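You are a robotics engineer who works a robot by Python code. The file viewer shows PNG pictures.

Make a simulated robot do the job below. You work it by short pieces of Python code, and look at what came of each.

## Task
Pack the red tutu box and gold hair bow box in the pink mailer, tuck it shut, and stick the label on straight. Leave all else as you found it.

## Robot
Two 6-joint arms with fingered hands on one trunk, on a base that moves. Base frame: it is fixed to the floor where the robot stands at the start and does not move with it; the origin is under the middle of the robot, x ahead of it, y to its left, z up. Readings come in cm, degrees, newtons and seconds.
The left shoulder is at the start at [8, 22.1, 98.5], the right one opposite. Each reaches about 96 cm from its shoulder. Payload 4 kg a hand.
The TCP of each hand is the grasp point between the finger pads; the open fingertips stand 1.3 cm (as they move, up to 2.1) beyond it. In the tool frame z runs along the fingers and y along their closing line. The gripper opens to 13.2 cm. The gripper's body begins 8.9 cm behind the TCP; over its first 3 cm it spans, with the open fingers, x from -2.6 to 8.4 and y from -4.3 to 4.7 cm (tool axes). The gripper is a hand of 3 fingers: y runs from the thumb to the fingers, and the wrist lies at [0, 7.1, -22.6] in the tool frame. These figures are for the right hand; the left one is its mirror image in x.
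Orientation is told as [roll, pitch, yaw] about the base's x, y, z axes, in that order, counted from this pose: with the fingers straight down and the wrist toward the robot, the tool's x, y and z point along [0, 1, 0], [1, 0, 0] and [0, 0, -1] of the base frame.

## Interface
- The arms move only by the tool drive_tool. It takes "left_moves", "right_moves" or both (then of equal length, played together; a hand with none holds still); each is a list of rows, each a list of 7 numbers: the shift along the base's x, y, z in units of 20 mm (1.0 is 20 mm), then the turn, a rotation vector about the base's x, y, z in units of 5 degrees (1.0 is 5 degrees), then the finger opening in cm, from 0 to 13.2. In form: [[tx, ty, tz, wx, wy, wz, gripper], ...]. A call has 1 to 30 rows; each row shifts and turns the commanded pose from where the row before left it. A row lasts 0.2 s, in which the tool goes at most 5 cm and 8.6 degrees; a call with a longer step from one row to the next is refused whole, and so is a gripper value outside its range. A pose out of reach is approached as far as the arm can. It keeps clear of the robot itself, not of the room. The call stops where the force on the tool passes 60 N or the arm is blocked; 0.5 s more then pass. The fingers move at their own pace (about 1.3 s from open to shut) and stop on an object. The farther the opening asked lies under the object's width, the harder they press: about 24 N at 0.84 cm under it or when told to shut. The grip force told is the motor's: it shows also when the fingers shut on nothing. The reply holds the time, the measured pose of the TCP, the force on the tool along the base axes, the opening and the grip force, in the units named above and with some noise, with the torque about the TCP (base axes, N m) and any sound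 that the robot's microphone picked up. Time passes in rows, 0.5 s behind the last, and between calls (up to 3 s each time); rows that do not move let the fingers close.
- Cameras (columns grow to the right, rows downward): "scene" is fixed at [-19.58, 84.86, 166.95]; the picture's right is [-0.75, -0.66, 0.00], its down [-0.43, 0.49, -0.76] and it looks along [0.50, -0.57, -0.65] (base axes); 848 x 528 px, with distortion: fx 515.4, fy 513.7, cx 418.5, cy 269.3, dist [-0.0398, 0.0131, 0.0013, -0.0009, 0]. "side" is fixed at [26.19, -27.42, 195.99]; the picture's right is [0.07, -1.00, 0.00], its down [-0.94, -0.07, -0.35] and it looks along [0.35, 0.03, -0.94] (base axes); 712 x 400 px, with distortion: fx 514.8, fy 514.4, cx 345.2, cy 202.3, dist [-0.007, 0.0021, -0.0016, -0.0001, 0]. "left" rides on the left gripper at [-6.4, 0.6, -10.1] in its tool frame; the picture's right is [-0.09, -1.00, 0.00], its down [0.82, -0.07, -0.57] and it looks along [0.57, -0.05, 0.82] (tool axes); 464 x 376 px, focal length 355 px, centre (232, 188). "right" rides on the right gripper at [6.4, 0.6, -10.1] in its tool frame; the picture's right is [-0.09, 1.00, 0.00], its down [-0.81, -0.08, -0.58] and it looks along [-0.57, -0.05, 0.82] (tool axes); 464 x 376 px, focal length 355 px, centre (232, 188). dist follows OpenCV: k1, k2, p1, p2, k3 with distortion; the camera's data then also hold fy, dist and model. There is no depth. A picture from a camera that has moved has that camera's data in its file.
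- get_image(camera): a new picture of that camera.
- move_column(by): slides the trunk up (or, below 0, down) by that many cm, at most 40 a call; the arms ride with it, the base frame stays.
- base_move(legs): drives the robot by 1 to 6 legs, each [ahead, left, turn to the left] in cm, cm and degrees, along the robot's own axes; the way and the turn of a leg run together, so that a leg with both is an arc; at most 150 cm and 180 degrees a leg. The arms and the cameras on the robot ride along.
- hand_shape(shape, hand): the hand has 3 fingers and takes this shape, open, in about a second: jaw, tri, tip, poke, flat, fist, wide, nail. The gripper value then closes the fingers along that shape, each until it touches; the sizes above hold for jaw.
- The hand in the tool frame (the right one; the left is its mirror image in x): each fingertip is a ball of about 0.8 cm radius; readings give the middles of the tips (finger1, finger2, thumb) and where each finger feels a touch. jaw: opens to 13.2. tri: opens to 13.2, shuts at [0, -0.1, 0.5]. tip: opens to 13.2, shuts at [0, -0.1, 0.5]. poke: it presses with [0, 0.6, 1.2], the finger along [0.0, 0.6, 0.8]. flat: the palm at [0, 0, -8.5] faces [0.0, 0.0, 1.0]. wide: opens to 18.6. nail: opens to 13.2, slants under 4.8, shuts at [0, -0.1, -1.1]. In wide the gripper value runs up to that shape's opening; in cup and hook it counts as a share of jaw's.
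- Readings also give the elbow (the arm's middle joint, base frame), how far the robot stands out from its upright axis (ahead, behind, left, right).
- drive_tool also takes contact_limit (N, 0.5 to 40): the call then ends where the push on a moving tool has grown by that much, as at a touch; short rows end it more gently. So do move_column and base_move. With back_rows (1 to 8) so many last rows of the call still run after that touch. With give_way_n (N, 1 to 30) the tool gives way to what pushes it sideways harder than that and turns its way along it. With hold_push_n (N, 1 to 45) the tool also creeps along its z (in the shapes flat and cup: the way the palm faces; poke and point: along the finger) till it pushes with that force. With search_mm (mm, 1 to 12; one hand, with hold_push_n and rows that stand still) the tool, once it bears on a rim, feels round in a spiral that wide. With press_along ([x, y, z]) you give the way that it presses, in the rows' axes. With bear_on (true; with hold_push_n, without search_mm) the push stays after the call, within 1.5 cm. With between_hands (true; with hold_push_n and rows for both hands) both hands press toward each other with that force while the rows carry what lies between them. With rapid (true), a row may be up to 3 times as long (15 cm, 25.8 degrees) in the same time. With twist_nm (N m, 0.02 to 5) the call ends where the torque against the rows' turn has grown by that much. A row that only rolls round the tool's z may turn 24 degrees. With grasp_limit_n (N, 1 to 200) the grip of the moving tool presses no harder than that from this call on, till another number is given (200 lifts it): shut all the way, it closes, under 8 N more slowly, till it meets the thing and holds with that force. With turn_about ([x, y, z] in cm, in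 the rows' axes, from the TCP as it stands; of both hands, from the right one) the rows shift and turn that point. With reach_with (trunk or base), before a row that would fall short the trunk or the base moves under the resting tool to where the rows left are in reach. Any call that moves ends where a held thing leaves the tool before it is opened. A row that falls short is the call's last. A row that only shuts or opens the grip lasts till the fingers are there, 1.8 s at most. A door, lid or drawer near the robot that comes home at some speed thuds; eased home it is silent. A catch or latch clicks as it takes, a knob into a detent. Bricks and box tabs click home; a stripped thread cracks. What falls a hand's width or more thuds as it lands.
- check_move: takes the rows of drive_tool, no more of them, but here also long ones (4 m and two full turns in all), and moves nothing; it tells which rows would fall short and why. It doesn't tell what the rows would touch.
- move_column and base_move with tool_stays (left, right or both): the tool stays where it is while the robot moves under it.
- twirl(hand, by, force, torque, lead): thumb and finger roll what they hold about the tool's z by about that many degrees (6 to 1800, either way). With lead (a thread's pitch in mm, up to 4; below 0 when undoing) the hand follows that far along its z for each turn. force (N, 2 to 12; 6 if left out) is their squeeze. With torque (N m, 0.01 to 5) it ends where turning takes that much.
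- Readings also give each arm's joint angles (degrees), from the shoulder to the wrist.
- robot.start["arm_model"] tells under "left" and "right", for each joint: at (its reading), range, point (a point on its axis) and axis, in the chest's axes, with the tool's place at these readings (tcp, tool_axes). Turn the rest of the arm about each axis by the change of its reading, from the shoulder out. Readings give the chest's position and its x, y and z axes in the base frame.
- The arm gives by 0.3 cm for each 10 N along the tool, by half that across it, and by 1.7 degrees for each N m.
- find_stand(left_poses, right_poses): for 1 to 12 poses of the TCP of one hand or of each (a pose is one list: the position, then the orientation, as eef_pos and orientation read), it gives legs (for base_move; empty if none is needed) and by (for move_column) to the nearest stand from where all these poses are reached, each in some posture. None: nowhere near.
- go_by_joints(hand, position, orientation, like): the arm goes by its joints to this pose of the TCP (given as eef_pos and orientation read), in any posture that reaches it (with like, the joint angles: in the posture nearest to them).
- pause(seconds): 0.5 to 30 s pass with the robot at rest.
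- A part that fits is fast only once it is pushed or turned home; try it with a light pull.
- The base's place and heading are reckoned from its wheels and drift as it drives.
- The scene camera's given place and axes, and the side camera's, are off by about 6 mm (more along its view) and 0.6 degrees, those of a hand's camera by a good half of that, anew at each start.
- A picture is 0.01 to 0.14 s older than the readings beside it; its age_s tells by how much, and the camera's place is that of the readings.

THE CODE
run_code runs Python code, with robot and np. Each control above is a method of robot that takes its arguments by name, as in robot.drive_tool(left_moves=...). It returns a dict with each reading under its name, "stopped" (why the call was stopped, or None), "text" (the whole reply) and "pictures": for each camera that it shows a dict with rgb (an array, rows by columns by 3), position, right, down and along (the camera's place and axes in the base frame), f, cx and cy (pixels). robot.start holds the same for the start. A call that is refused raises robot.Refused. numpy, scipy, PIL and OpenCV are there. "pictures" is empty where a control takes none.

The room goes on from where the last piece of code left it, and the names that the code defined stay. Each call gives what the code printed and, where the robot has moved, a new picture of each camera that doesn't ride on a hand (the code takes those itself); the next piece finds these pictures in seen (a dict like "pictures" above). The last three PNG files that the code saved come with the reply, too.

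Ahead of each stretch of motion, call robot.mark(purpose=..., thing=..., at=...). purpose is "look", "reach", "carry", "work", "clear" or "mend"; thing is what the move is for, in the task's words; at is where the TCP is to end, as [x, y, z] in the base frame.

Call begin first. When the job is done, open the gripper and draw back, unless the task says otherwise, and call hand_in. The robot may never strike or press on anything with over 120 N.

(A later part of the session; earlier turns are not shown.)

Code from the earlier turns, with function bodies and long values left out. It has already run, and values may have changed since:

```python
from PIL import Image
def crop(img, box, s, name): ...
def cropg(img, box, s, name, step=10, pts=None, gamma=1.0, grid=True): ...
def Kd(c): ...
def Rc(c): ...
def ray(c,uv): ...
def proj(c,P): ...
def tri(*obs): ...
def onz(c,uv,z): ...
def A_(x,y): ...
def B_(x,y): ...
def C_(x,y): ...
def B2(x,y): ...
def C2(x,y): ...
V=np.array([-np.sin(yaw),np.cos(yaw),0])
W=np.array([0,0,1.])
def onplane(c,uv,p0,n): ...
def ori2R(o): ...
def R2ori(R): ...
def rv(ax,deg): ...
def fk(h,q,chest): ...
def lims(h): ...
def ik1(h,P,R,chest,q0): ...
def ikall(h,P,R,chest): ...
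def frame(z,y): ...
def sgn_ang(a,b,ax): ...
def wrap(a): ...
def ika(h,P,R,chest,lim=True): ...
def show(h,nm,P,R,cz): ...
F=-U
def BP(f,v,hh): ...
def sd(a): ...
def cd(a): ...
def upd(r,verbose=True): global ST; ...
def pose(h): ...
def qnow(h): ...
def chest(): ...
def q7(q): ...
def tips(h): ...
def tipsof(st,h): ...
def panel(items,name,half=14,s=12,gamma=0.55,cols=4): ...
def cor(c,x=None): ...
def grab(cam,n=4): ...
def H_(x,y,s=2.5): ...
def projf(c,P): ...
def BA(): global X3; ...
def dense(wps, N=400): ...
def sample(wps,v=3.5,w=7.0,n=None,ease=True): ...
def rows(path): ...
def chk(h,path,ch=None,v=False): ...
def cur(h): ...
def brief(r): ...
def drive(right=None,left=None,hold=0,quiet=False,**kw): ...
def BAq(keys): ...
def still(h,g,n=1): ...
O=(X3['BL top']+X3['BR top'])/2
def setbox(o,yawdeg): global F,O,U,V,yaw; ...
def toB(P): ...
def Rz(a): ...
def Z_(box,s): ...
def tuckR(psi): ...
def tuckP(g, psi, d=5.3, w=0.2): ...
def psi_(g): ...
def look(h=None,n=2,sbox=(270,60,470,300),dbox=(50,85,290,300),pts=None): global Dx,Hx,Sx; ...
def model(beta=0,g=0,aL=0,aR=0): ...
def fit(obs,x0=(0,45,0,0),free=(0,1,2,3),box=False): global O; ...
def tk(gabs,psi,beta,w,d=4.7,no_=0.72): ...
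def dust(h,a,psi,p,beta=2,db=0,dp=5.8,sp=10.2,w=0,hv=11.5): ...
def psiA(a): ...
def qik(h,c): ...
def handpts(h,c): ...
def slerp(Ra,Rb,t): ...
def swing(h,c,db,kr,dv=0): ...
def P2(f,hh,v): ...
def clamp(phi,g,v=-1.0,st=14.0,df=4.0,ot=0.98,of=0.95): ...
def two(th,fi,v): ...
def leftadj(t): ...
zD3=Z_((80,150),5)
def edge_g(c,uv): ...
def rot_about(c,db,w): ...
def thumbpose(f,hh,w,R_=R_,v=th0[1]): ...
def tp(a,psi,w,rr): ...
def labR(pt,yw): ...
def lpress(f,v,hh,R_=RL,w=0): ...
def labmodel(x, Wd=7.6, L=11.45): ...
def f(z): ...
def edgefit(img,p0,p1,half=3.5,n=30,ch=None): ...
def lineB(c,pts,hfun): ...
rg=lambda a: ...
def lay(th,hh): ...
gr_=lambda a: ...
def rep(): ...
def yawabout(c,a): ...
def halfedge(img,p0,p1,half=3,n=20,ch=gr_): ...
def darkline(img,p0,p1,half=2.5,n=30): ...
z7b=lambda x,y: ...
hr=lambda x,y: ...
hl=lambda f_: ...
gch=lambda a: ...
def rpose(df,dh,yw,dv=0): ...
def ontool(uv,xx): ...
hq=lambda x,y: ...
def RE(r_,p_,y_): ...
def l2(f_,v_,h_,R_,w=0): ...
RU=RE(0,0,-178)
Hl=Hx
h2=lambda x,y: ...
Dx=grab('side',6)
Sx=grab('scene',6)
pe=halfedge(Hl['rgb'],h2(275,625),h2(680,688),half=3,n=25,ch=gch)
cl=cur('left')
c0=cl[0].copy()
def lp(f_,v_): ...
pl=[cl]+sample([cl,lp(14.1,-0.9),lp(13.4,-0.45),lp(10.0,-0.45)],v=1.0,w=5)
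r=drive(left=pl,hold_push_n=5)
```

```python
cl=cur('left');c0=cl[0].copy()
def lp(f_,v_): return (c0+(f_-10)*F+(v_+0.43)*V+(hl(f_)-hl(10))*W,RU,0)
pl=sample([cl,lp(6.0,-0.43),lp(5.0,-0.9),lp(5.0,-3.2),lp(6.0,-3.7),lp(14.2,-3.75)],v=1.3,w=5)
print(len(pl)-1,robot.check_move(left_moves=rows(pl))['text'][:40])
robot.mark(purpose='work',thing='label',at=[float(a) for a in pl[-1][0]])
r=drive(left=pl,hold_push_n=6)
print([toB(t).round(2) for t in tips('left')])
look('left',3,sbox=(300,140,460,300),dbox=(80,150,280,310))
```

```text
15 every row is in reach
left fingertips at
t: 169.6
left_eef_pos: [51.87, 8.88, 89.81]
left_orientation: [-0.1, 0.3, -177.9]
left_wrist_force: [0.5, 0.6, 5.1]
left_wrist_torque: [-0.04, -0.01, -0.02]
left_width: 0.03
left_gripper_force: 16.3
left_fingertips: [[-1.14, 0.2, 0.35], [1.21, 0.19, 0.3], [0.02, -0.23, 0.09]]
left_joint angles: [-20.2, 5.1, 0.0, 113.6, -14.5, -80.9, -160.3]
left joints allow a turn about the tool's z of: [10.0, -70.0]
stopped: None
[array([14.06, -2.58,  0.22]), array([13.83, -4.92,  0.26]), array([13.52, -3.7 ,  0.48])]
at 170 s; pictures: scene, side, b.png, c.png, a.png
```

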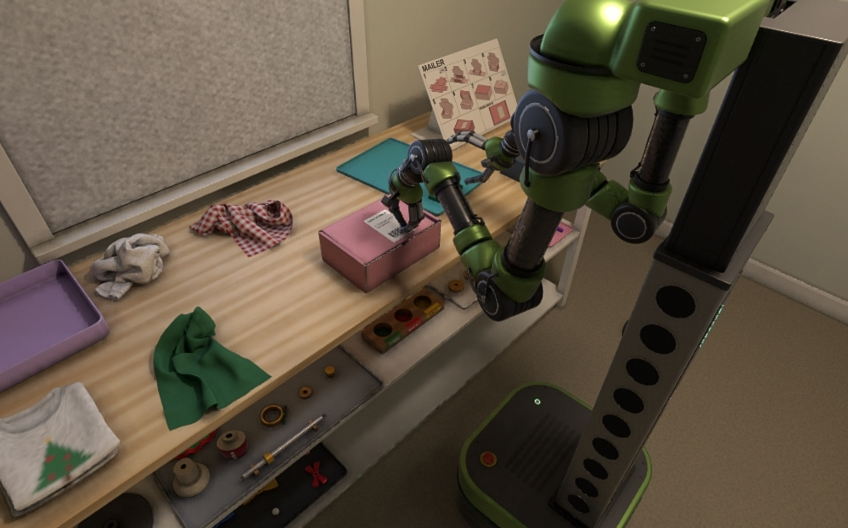

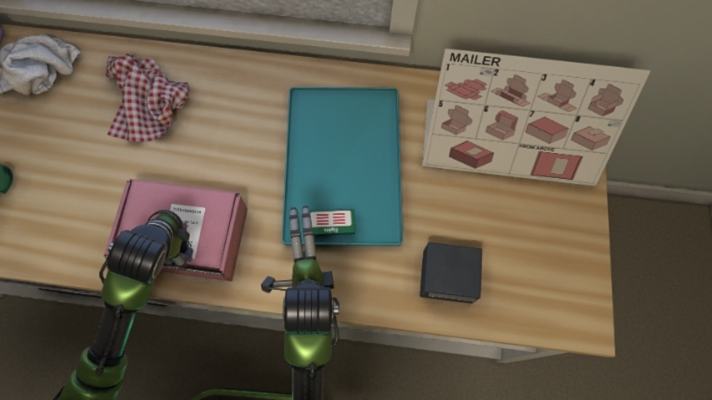

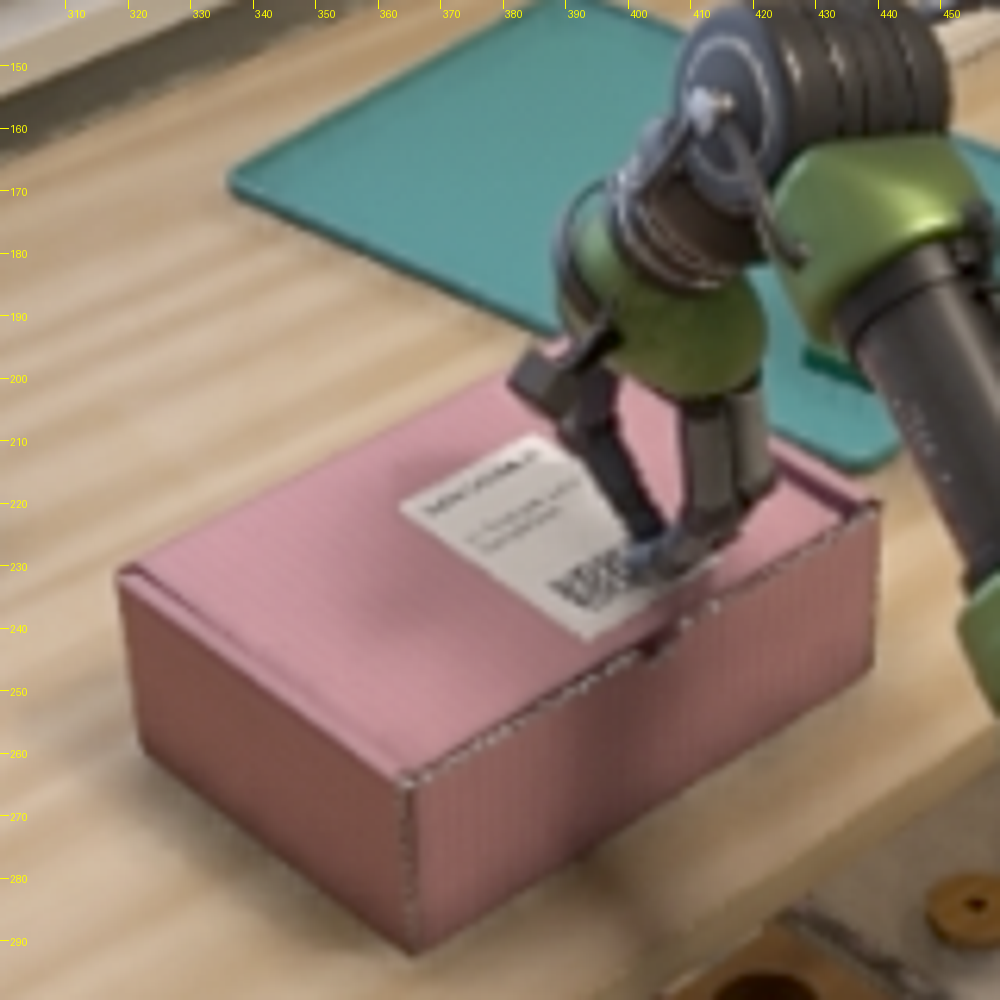

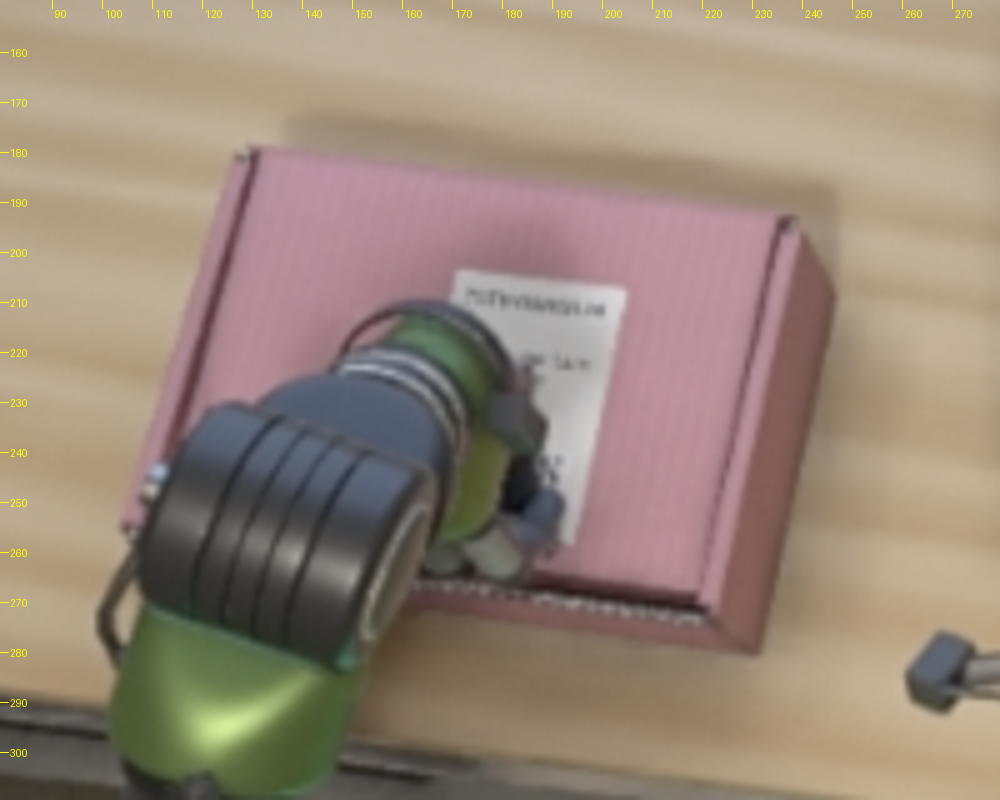

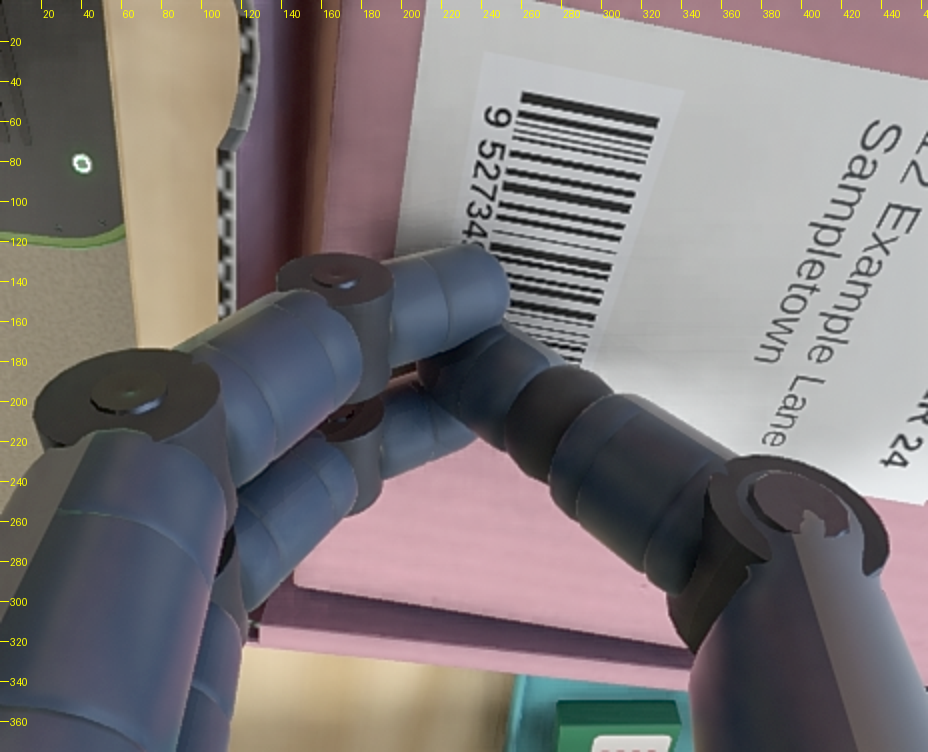

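```python
pe=halfedge(Dx['rgb'],zD3(280,151),zD3(760,214),half=2.5,n=40,ch=lambda a:a[...,2]-a[...,1]);print('hinge before',lineB(Dx,pe,lambda f_:0.05))
cl=cur('left');RU2=RE(0,0,-175)
def l3(f_,v_,h_,R_): return (BP(f_,v_,h_)-R_@np.array([0.03,0.2,0.33]),R_,0)
pl=sample([cl,(cl[0]+1.3*W-0.4*F,RU,0),l3(7,-1.7,2.6,RE(0,0,-176.5)),l3(1.2,0,2.3,RU2),l3(0.8,0,1.25,RU2)],v=2.6,w=5)
p2=[pl[-1]]+[(pl[-1][0]+F*d,RU2,0) for d in (0.06,0.14,0.24,0.38,0.54,0.7,0.86,1.0,1.1)]
t=robot.check_move(left_moves=rows(pl+p2[1:]))['text'];print(len(pl)-1,t[:60])
if t.startswith('every'):
    robot.mark(purpose='mend',thing='pink mailer',at=[float(a) for a in p2[-1][0]])
    r=drive(left=pl,quiet=True);print([toB(t).round(2) for t in tips('left')])
    if r['stopped'] is None: r=drive(left=p2,hold_push_n=14)
    print([toB(t).round(2) for t in tips('left')])
    look('left',3,sbox=(300,140,460,300),dbox=(80,150,280,310))
```

```text
hinge before (array([-0.64,  0.09,  0.05]), 0.03)
9 every row is in reach
left fingertips at the last pose, as n
stopped: None
[array([1.18, 1.24, 1.04]), array([ 0.81, -1.11,  0.98]), array([0.59, 0.15, 1.29])]
t: 175.0
left_eef_pos: [64.29, 11.9, 90.41]
left_orientation: [0.1, 0.3, -175.4]
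left_wrist_force: [4.9, -0.7, 12.2]
left_wrist_torque: [-0.05, -0.08, 0.07]
left_width: 0.03
left_gripper_force: 15.6
left_fingertips: [[-1.18, -0.05, 0.35], [1.15, 0.06, 0.3], [0.02, -0.23, 0.09]]
left_joint angles: [-12.3, 21.5, 0.0, 92.1, -11.2, -74.7, -163.9]
left joints allow a turn about the tool's z of: [0.0, -90.0]
stopped: None
[array([1.65, 1.23, 0.81]), array([ 1.43, -1.1 ,  0.87]), array([1.3 , 0.06, 1.08])]
at 175 s; pictures: scene, side, b.png, c.png, a.png
```

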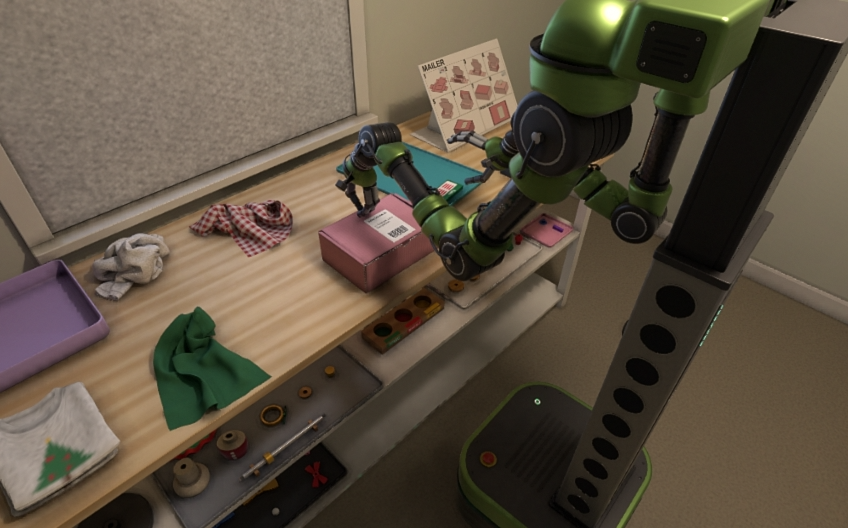

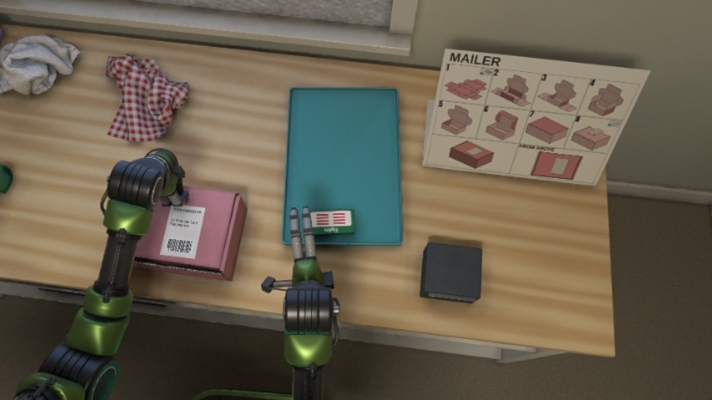

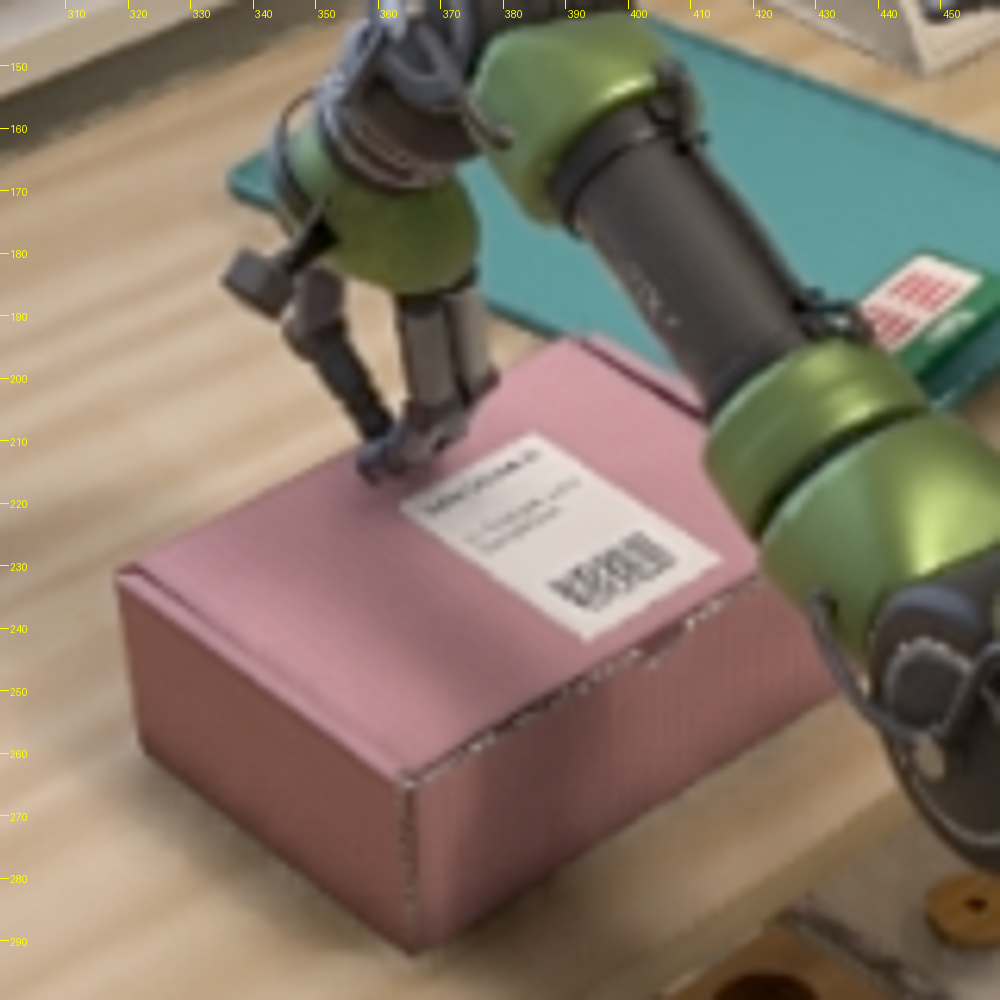

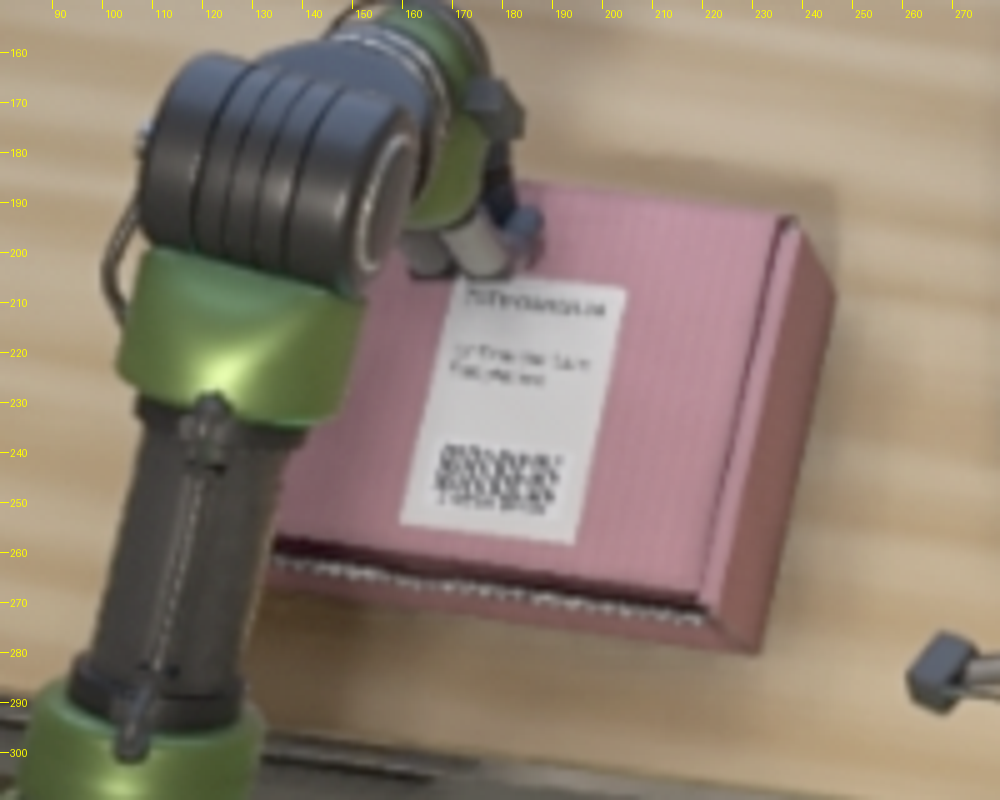

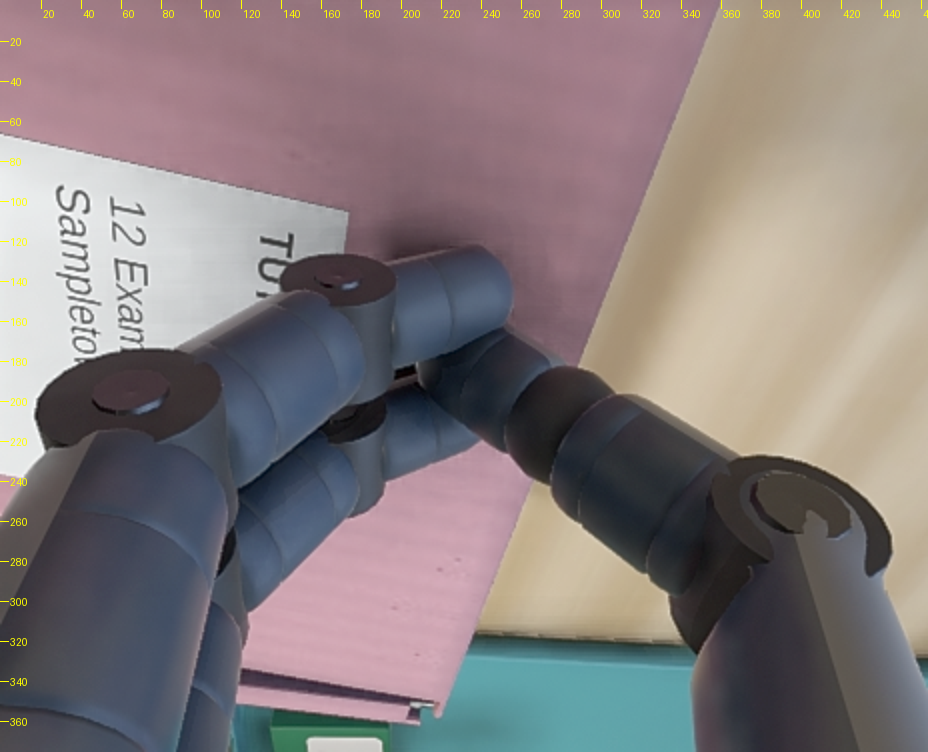

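```python
cl=cur('left')
p2=[cl]+[(cl[0]+F*d,cl[1],0) for d in (0.06,0.14,0.24,0.36,0.48,0.6,0.72,0.82,0.9)]
robot.mark(purpose='mend',thing='pink mailer',at=[float(a) for a in p2[-1][0]])
r=drive(left=p2,hold_push_n=25)
print([toB(t).round(2) for t in tips('left')])
look('left',3,sbox=(300,140,460,300),dbox=(80,150,280,310))
pe=halfedge(Dx['rgb'],zD3(570,190),zD3(760,216),half=3.5,n=20,ch=lambda a:a[...,2]-a[...,1]);print('hinge',lineB(Dx,pe,lambda f_:0.05))
```

```text
t: 177.2
left_eef_pos: [63.51, 12.04, 90.37]
left_orientation: [0.1, 0.8, -175.4]
left_wrist_force: [5.1, 1.4, 24.6]
left_wrist_torque: [-0.06, -0.11, 0.0]
left_width: 0.03
left_gripper_force: 16.2
left_fingertips: [[-1.16, 0.01, 0.23], [1.22, 0.06, 0.15], [0.02, -0.23, 0.09]]
left_joint angles: [-12.4, 20.2, 0.0, 93.8, -11.3, -74.7, -163.8]
left joints allow a turn about the tool's z of: [0.0, -90.0]
stopped: None
[array([2.49, 1.29, 0.89]), array([ 2.21, -1.07,  0.98]), array([2.09, 0.16, 1.04])]
hinge (array([-0.1 , -6.61,  0.05]), -0.05)
at 177 s; pictures: scene, side, b.png, c.png, a.png
```

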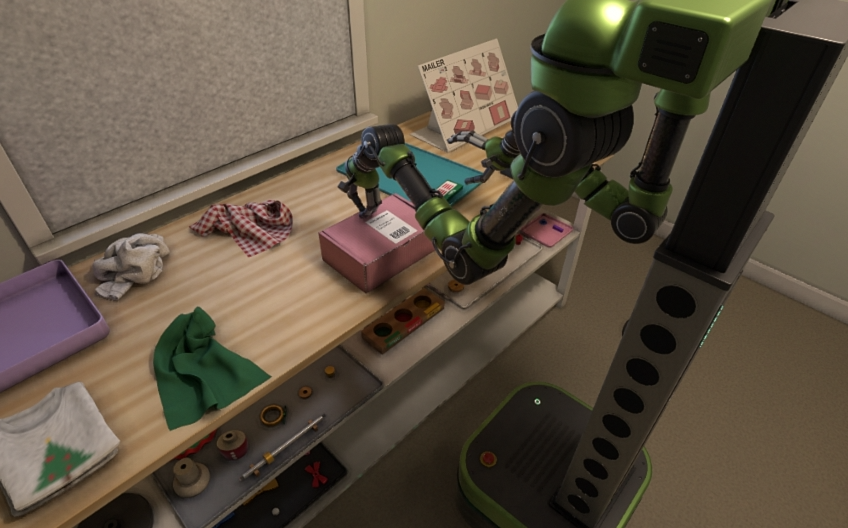

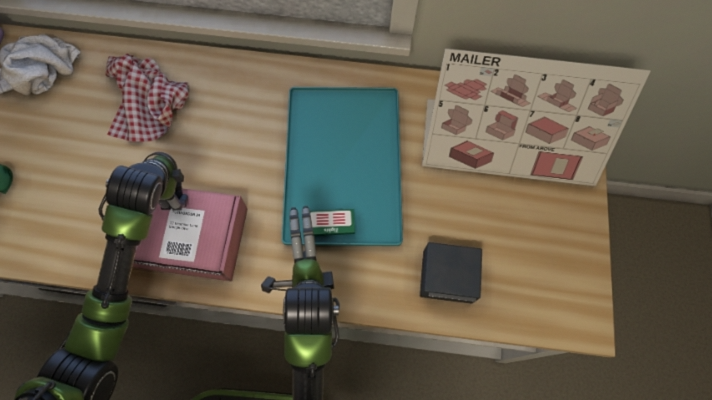

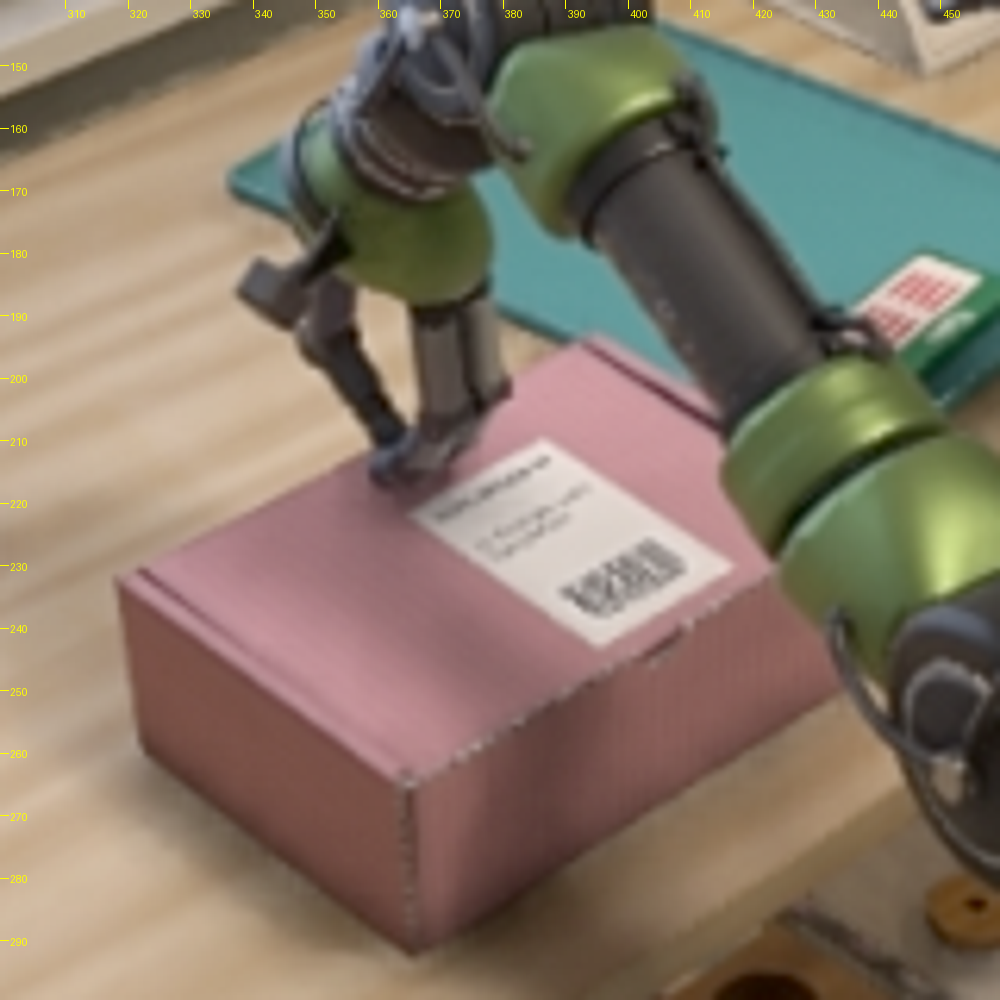

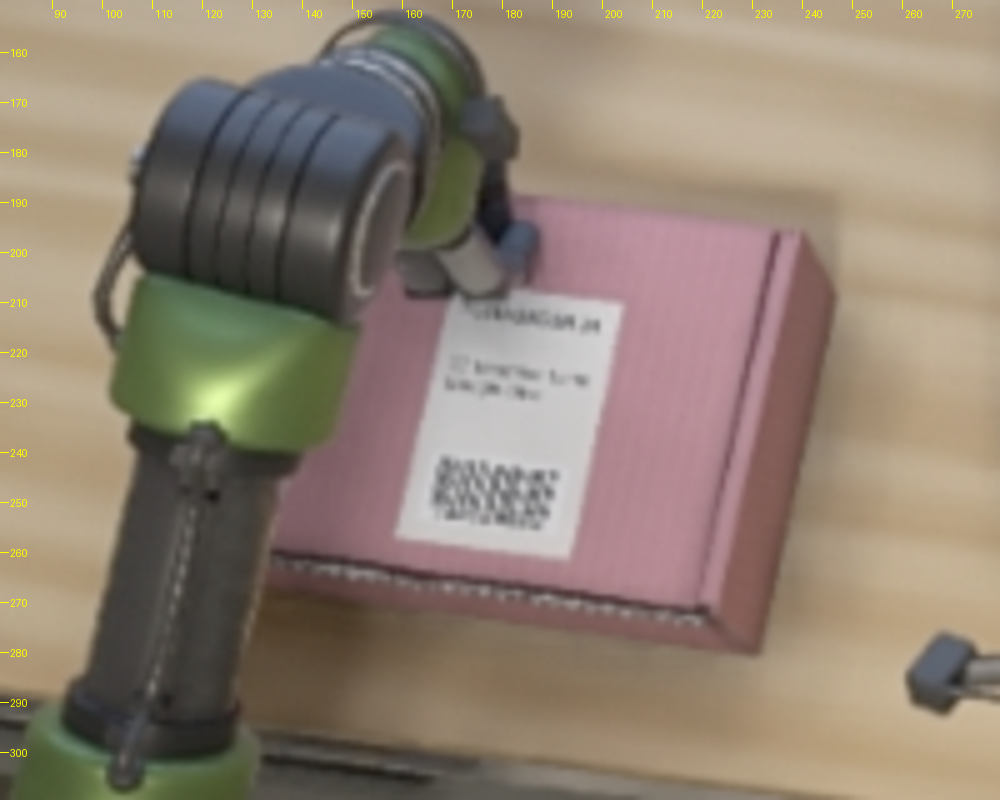

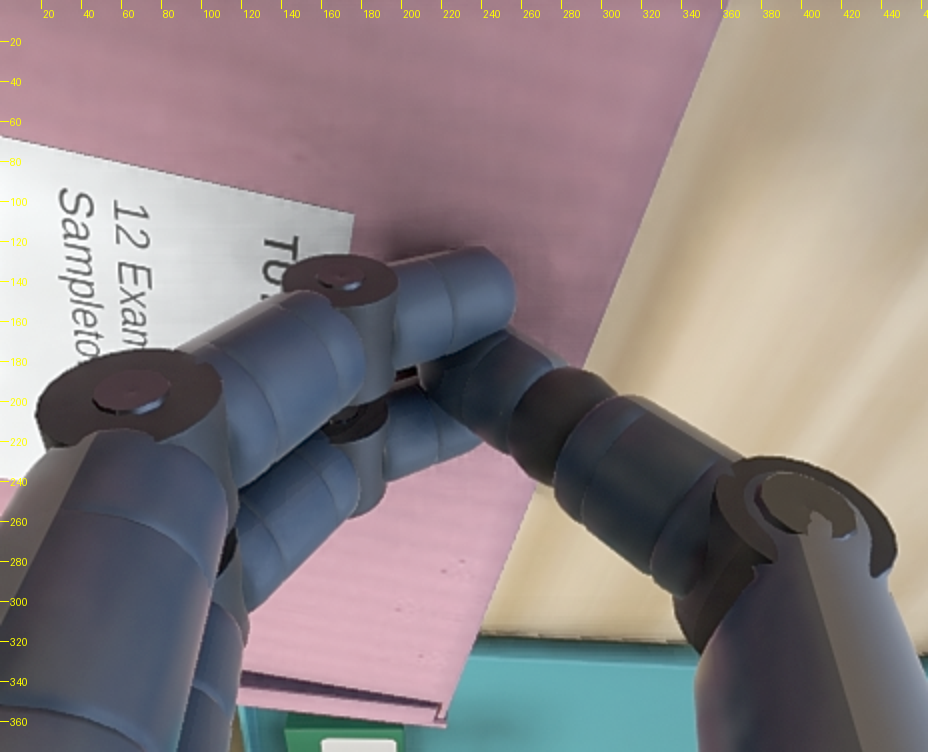

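```python
cl=cur('left')
pl=sample([cl,(cl[0]+1.8*W+0.15*F,cl[1],0),(np.array([62.5,16,98]),RE(0,0,-166),3),(np.array([57,36,101]),RE(0,0,-135),11)],v=3.5,w=6)
t=robot.check_move(left_moves=rows(pl))['text'];print(len(pl)-1,t[:200]);chk('left',pl)
if t.startswith('every'):
    robot.mark(purpose='clear',thing='pink mailer',at=[float(a) for a in pl[-1][0]])
    r=drive(left=pl)
    look('left',6,sbox=(300,170,460,310),dbox=(90,160,260,300))
```

```text
11 every row is in reach
left fingertips at the last pose, as now bent (base frame): [[55.7, 36.9, 99.4], [57.3, 35.1, 99.3], [56.7, 36.2, 99.4]]
left rows 11 qmin [ -12.   20.   93.  -21.  -97. -164.] qmax [  12.   23.  111.  -11.  -74. -156.] margin [ 95.  86.  36. 143.  18.   8.] maxstep 5.3
t: 180.0
left_eef_pos: [56.38, 36.14, 99.64]
left_orientation: [-0.3, -1.2, -134.8]
left_wrist_force: [-0.7, -0.3, -0.4]
left_wrist_torque: [-0.01, -0.01, 0.0]
left_width: 11.13
left_gripper_force: 0.1
left_fingertips: [[-1.15, 6.17, 0.46], [1.2, 6.29, 0.43], [0.04, -6.4, 0.38]]
left_joint angles: [11.9, 20.4, 0.0, 111.4, -20.5, -97.4, -155.8]
left joints allow a turn about the tool's z of: [20.0, -40.0]
stopped: None
at 180 s; pictures: scene, side, b.png, c.png, a.png
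```

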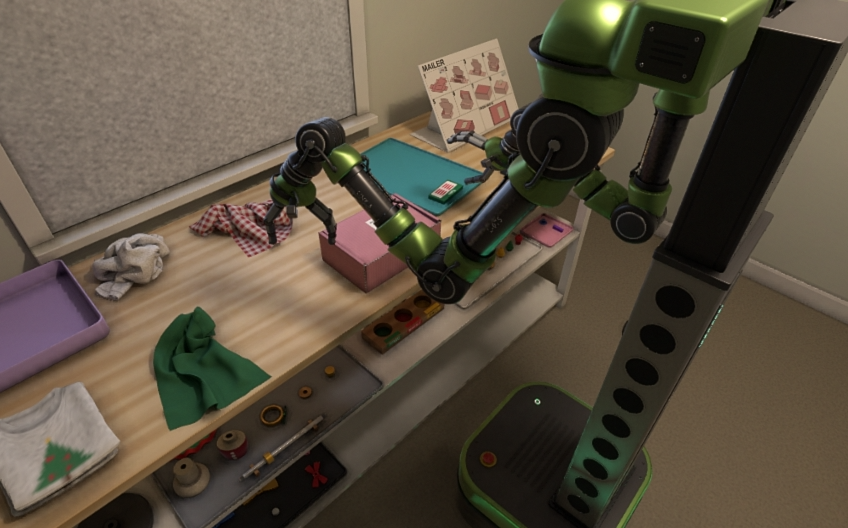

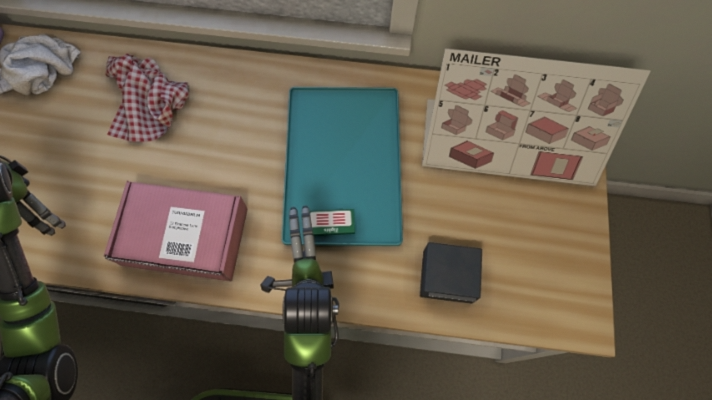

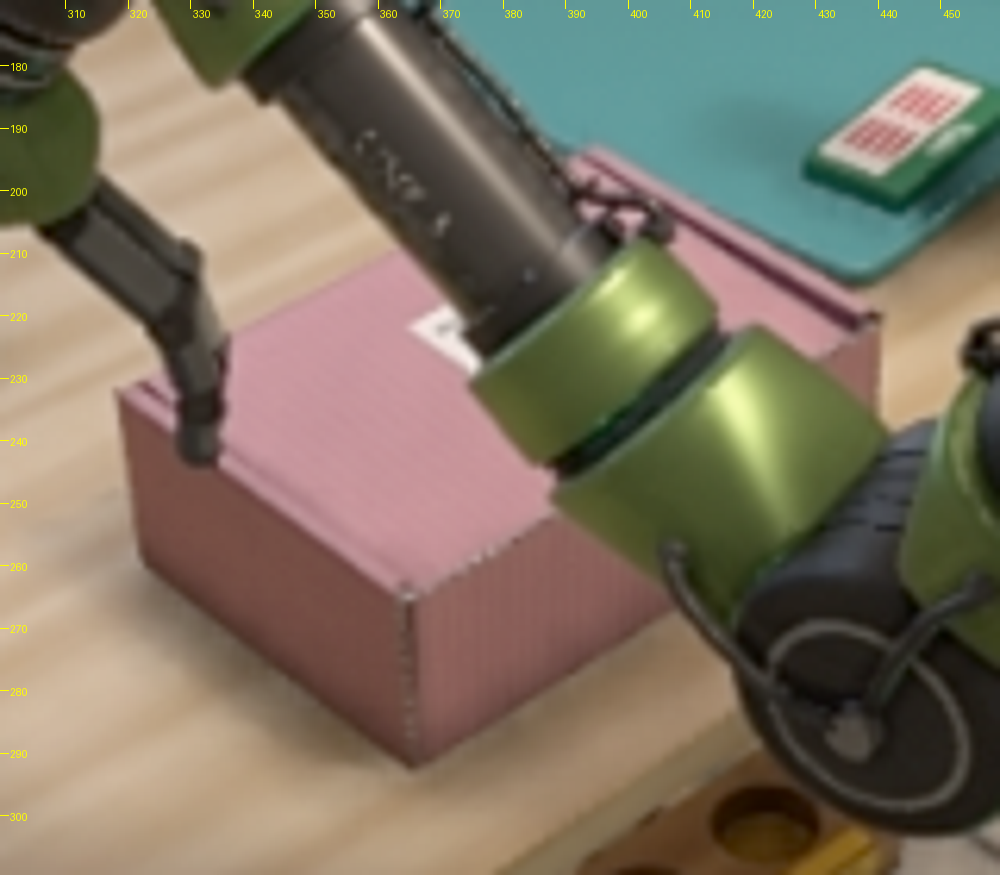

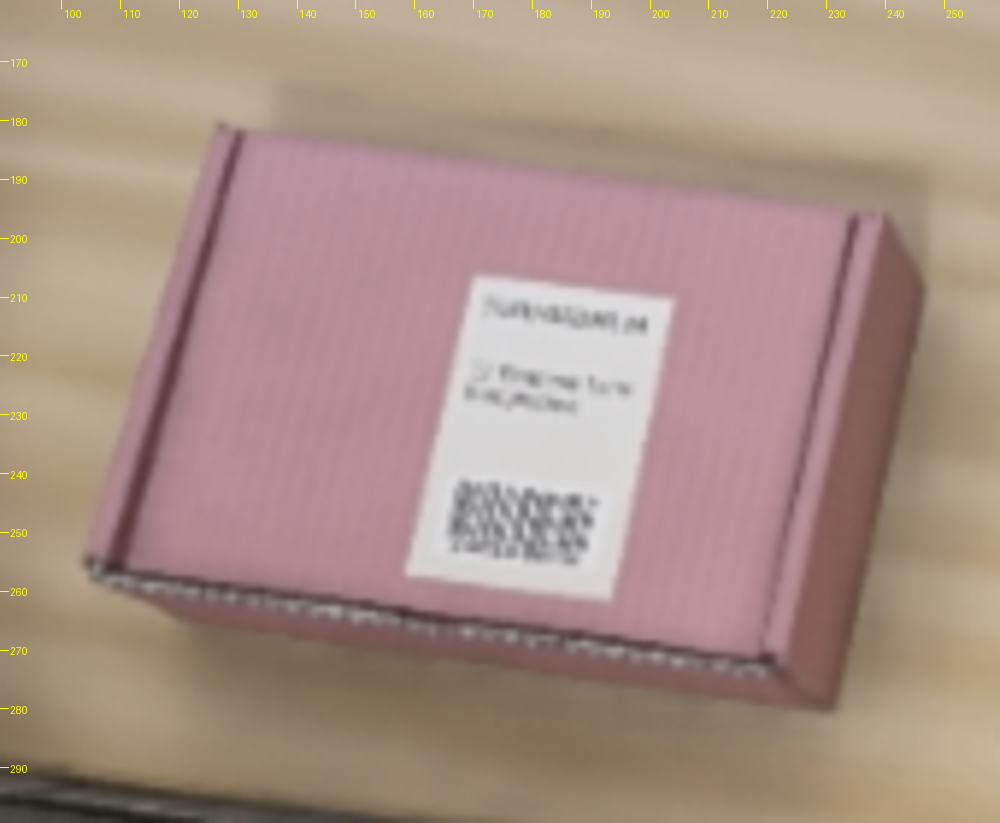

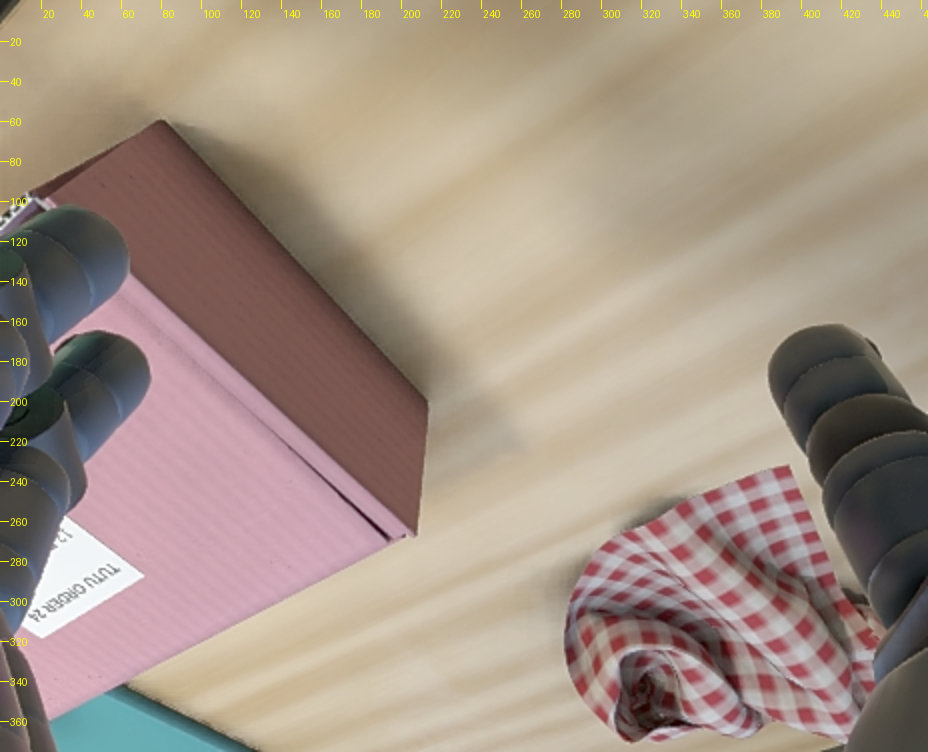

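```python
zf=lambda x,y:np.array([90+x*.17-.5,160+y*.17-.5])
Dx=grab('side',8)
for nm,a,b in (('label right',(672,312),(613,588)),('label left',(471,287),(407,562)),('label far',(485,276),(665,298)),('label near',(417,576),(600,598))):
    print(nm,lineB(Dx,halfedge(Dx['rgb'],zf(*a),zf(*b),half=2.5,n=30,ch=gch),hl))
print('right slot',lineB(Dx,darkline(Dx['rgb'],zf(851,230),zf(768,620)),lambda f_:-0.1))
print('left slot',lineB(Dx,darkline(Dx['rgb'],zf(237,145),zf(120,550)),lambda f_:-0.1))
print('hinge',lineB(Dx,halfedge(Dx['rgb'],zf(260,133),zf(835,212),half=2.5,n=40,ch=lambda a:a[...,2]-a[...,1]),lambda f_:0.05))
S0=robot.start['pictures'];Sx=grab('scene',2)
Image.fromarray(np.vstack([S0['side']['rgb'],Dx['rgb']]).astype('uint8')).save('a.png')
Image.fromarray(np.vstack([S0['scene']['rgb'],Sx['rgb']]).astype('uint8')).save('b.png')
```

```text
label right (array([10.26, -5.91, -0.34]), 1.18)
label left (array([10.34,  1.74, -0.34]), 1.31)
label far (array([ 4.51, -1.98, -0.12]), 0.36)
label near (array([16.  , -2.21, -0.56]), 0.63)
right slot (array([  8.49, -11.82,  -0.1 ]), 0.22)
left slot (array([ 8.79, 12.03, -0.1 ]), 0.85)
hinge (array([0.07, 0.13, 0.05]), -0.1)
at 180 s; pictures: a.png, b.png
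```

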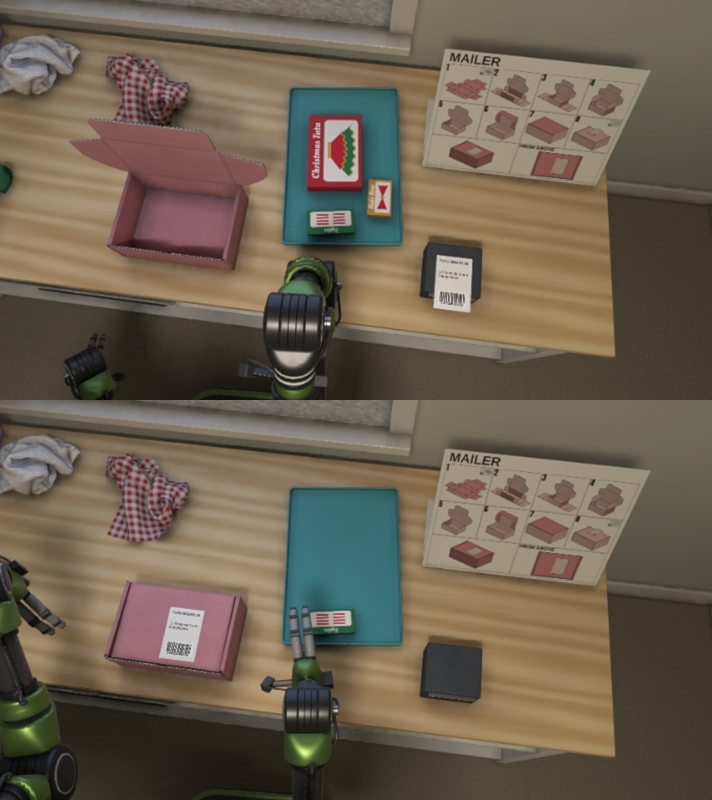

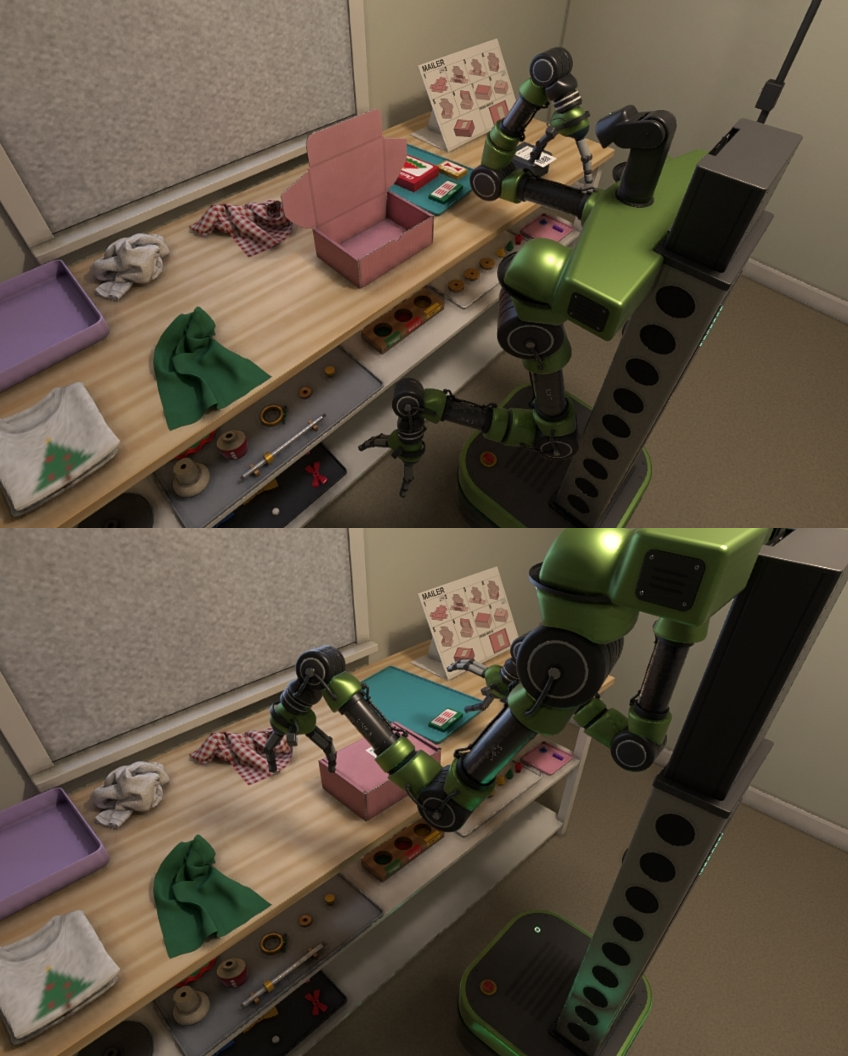

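Request:
hand_in()

```text
Handed in.
```

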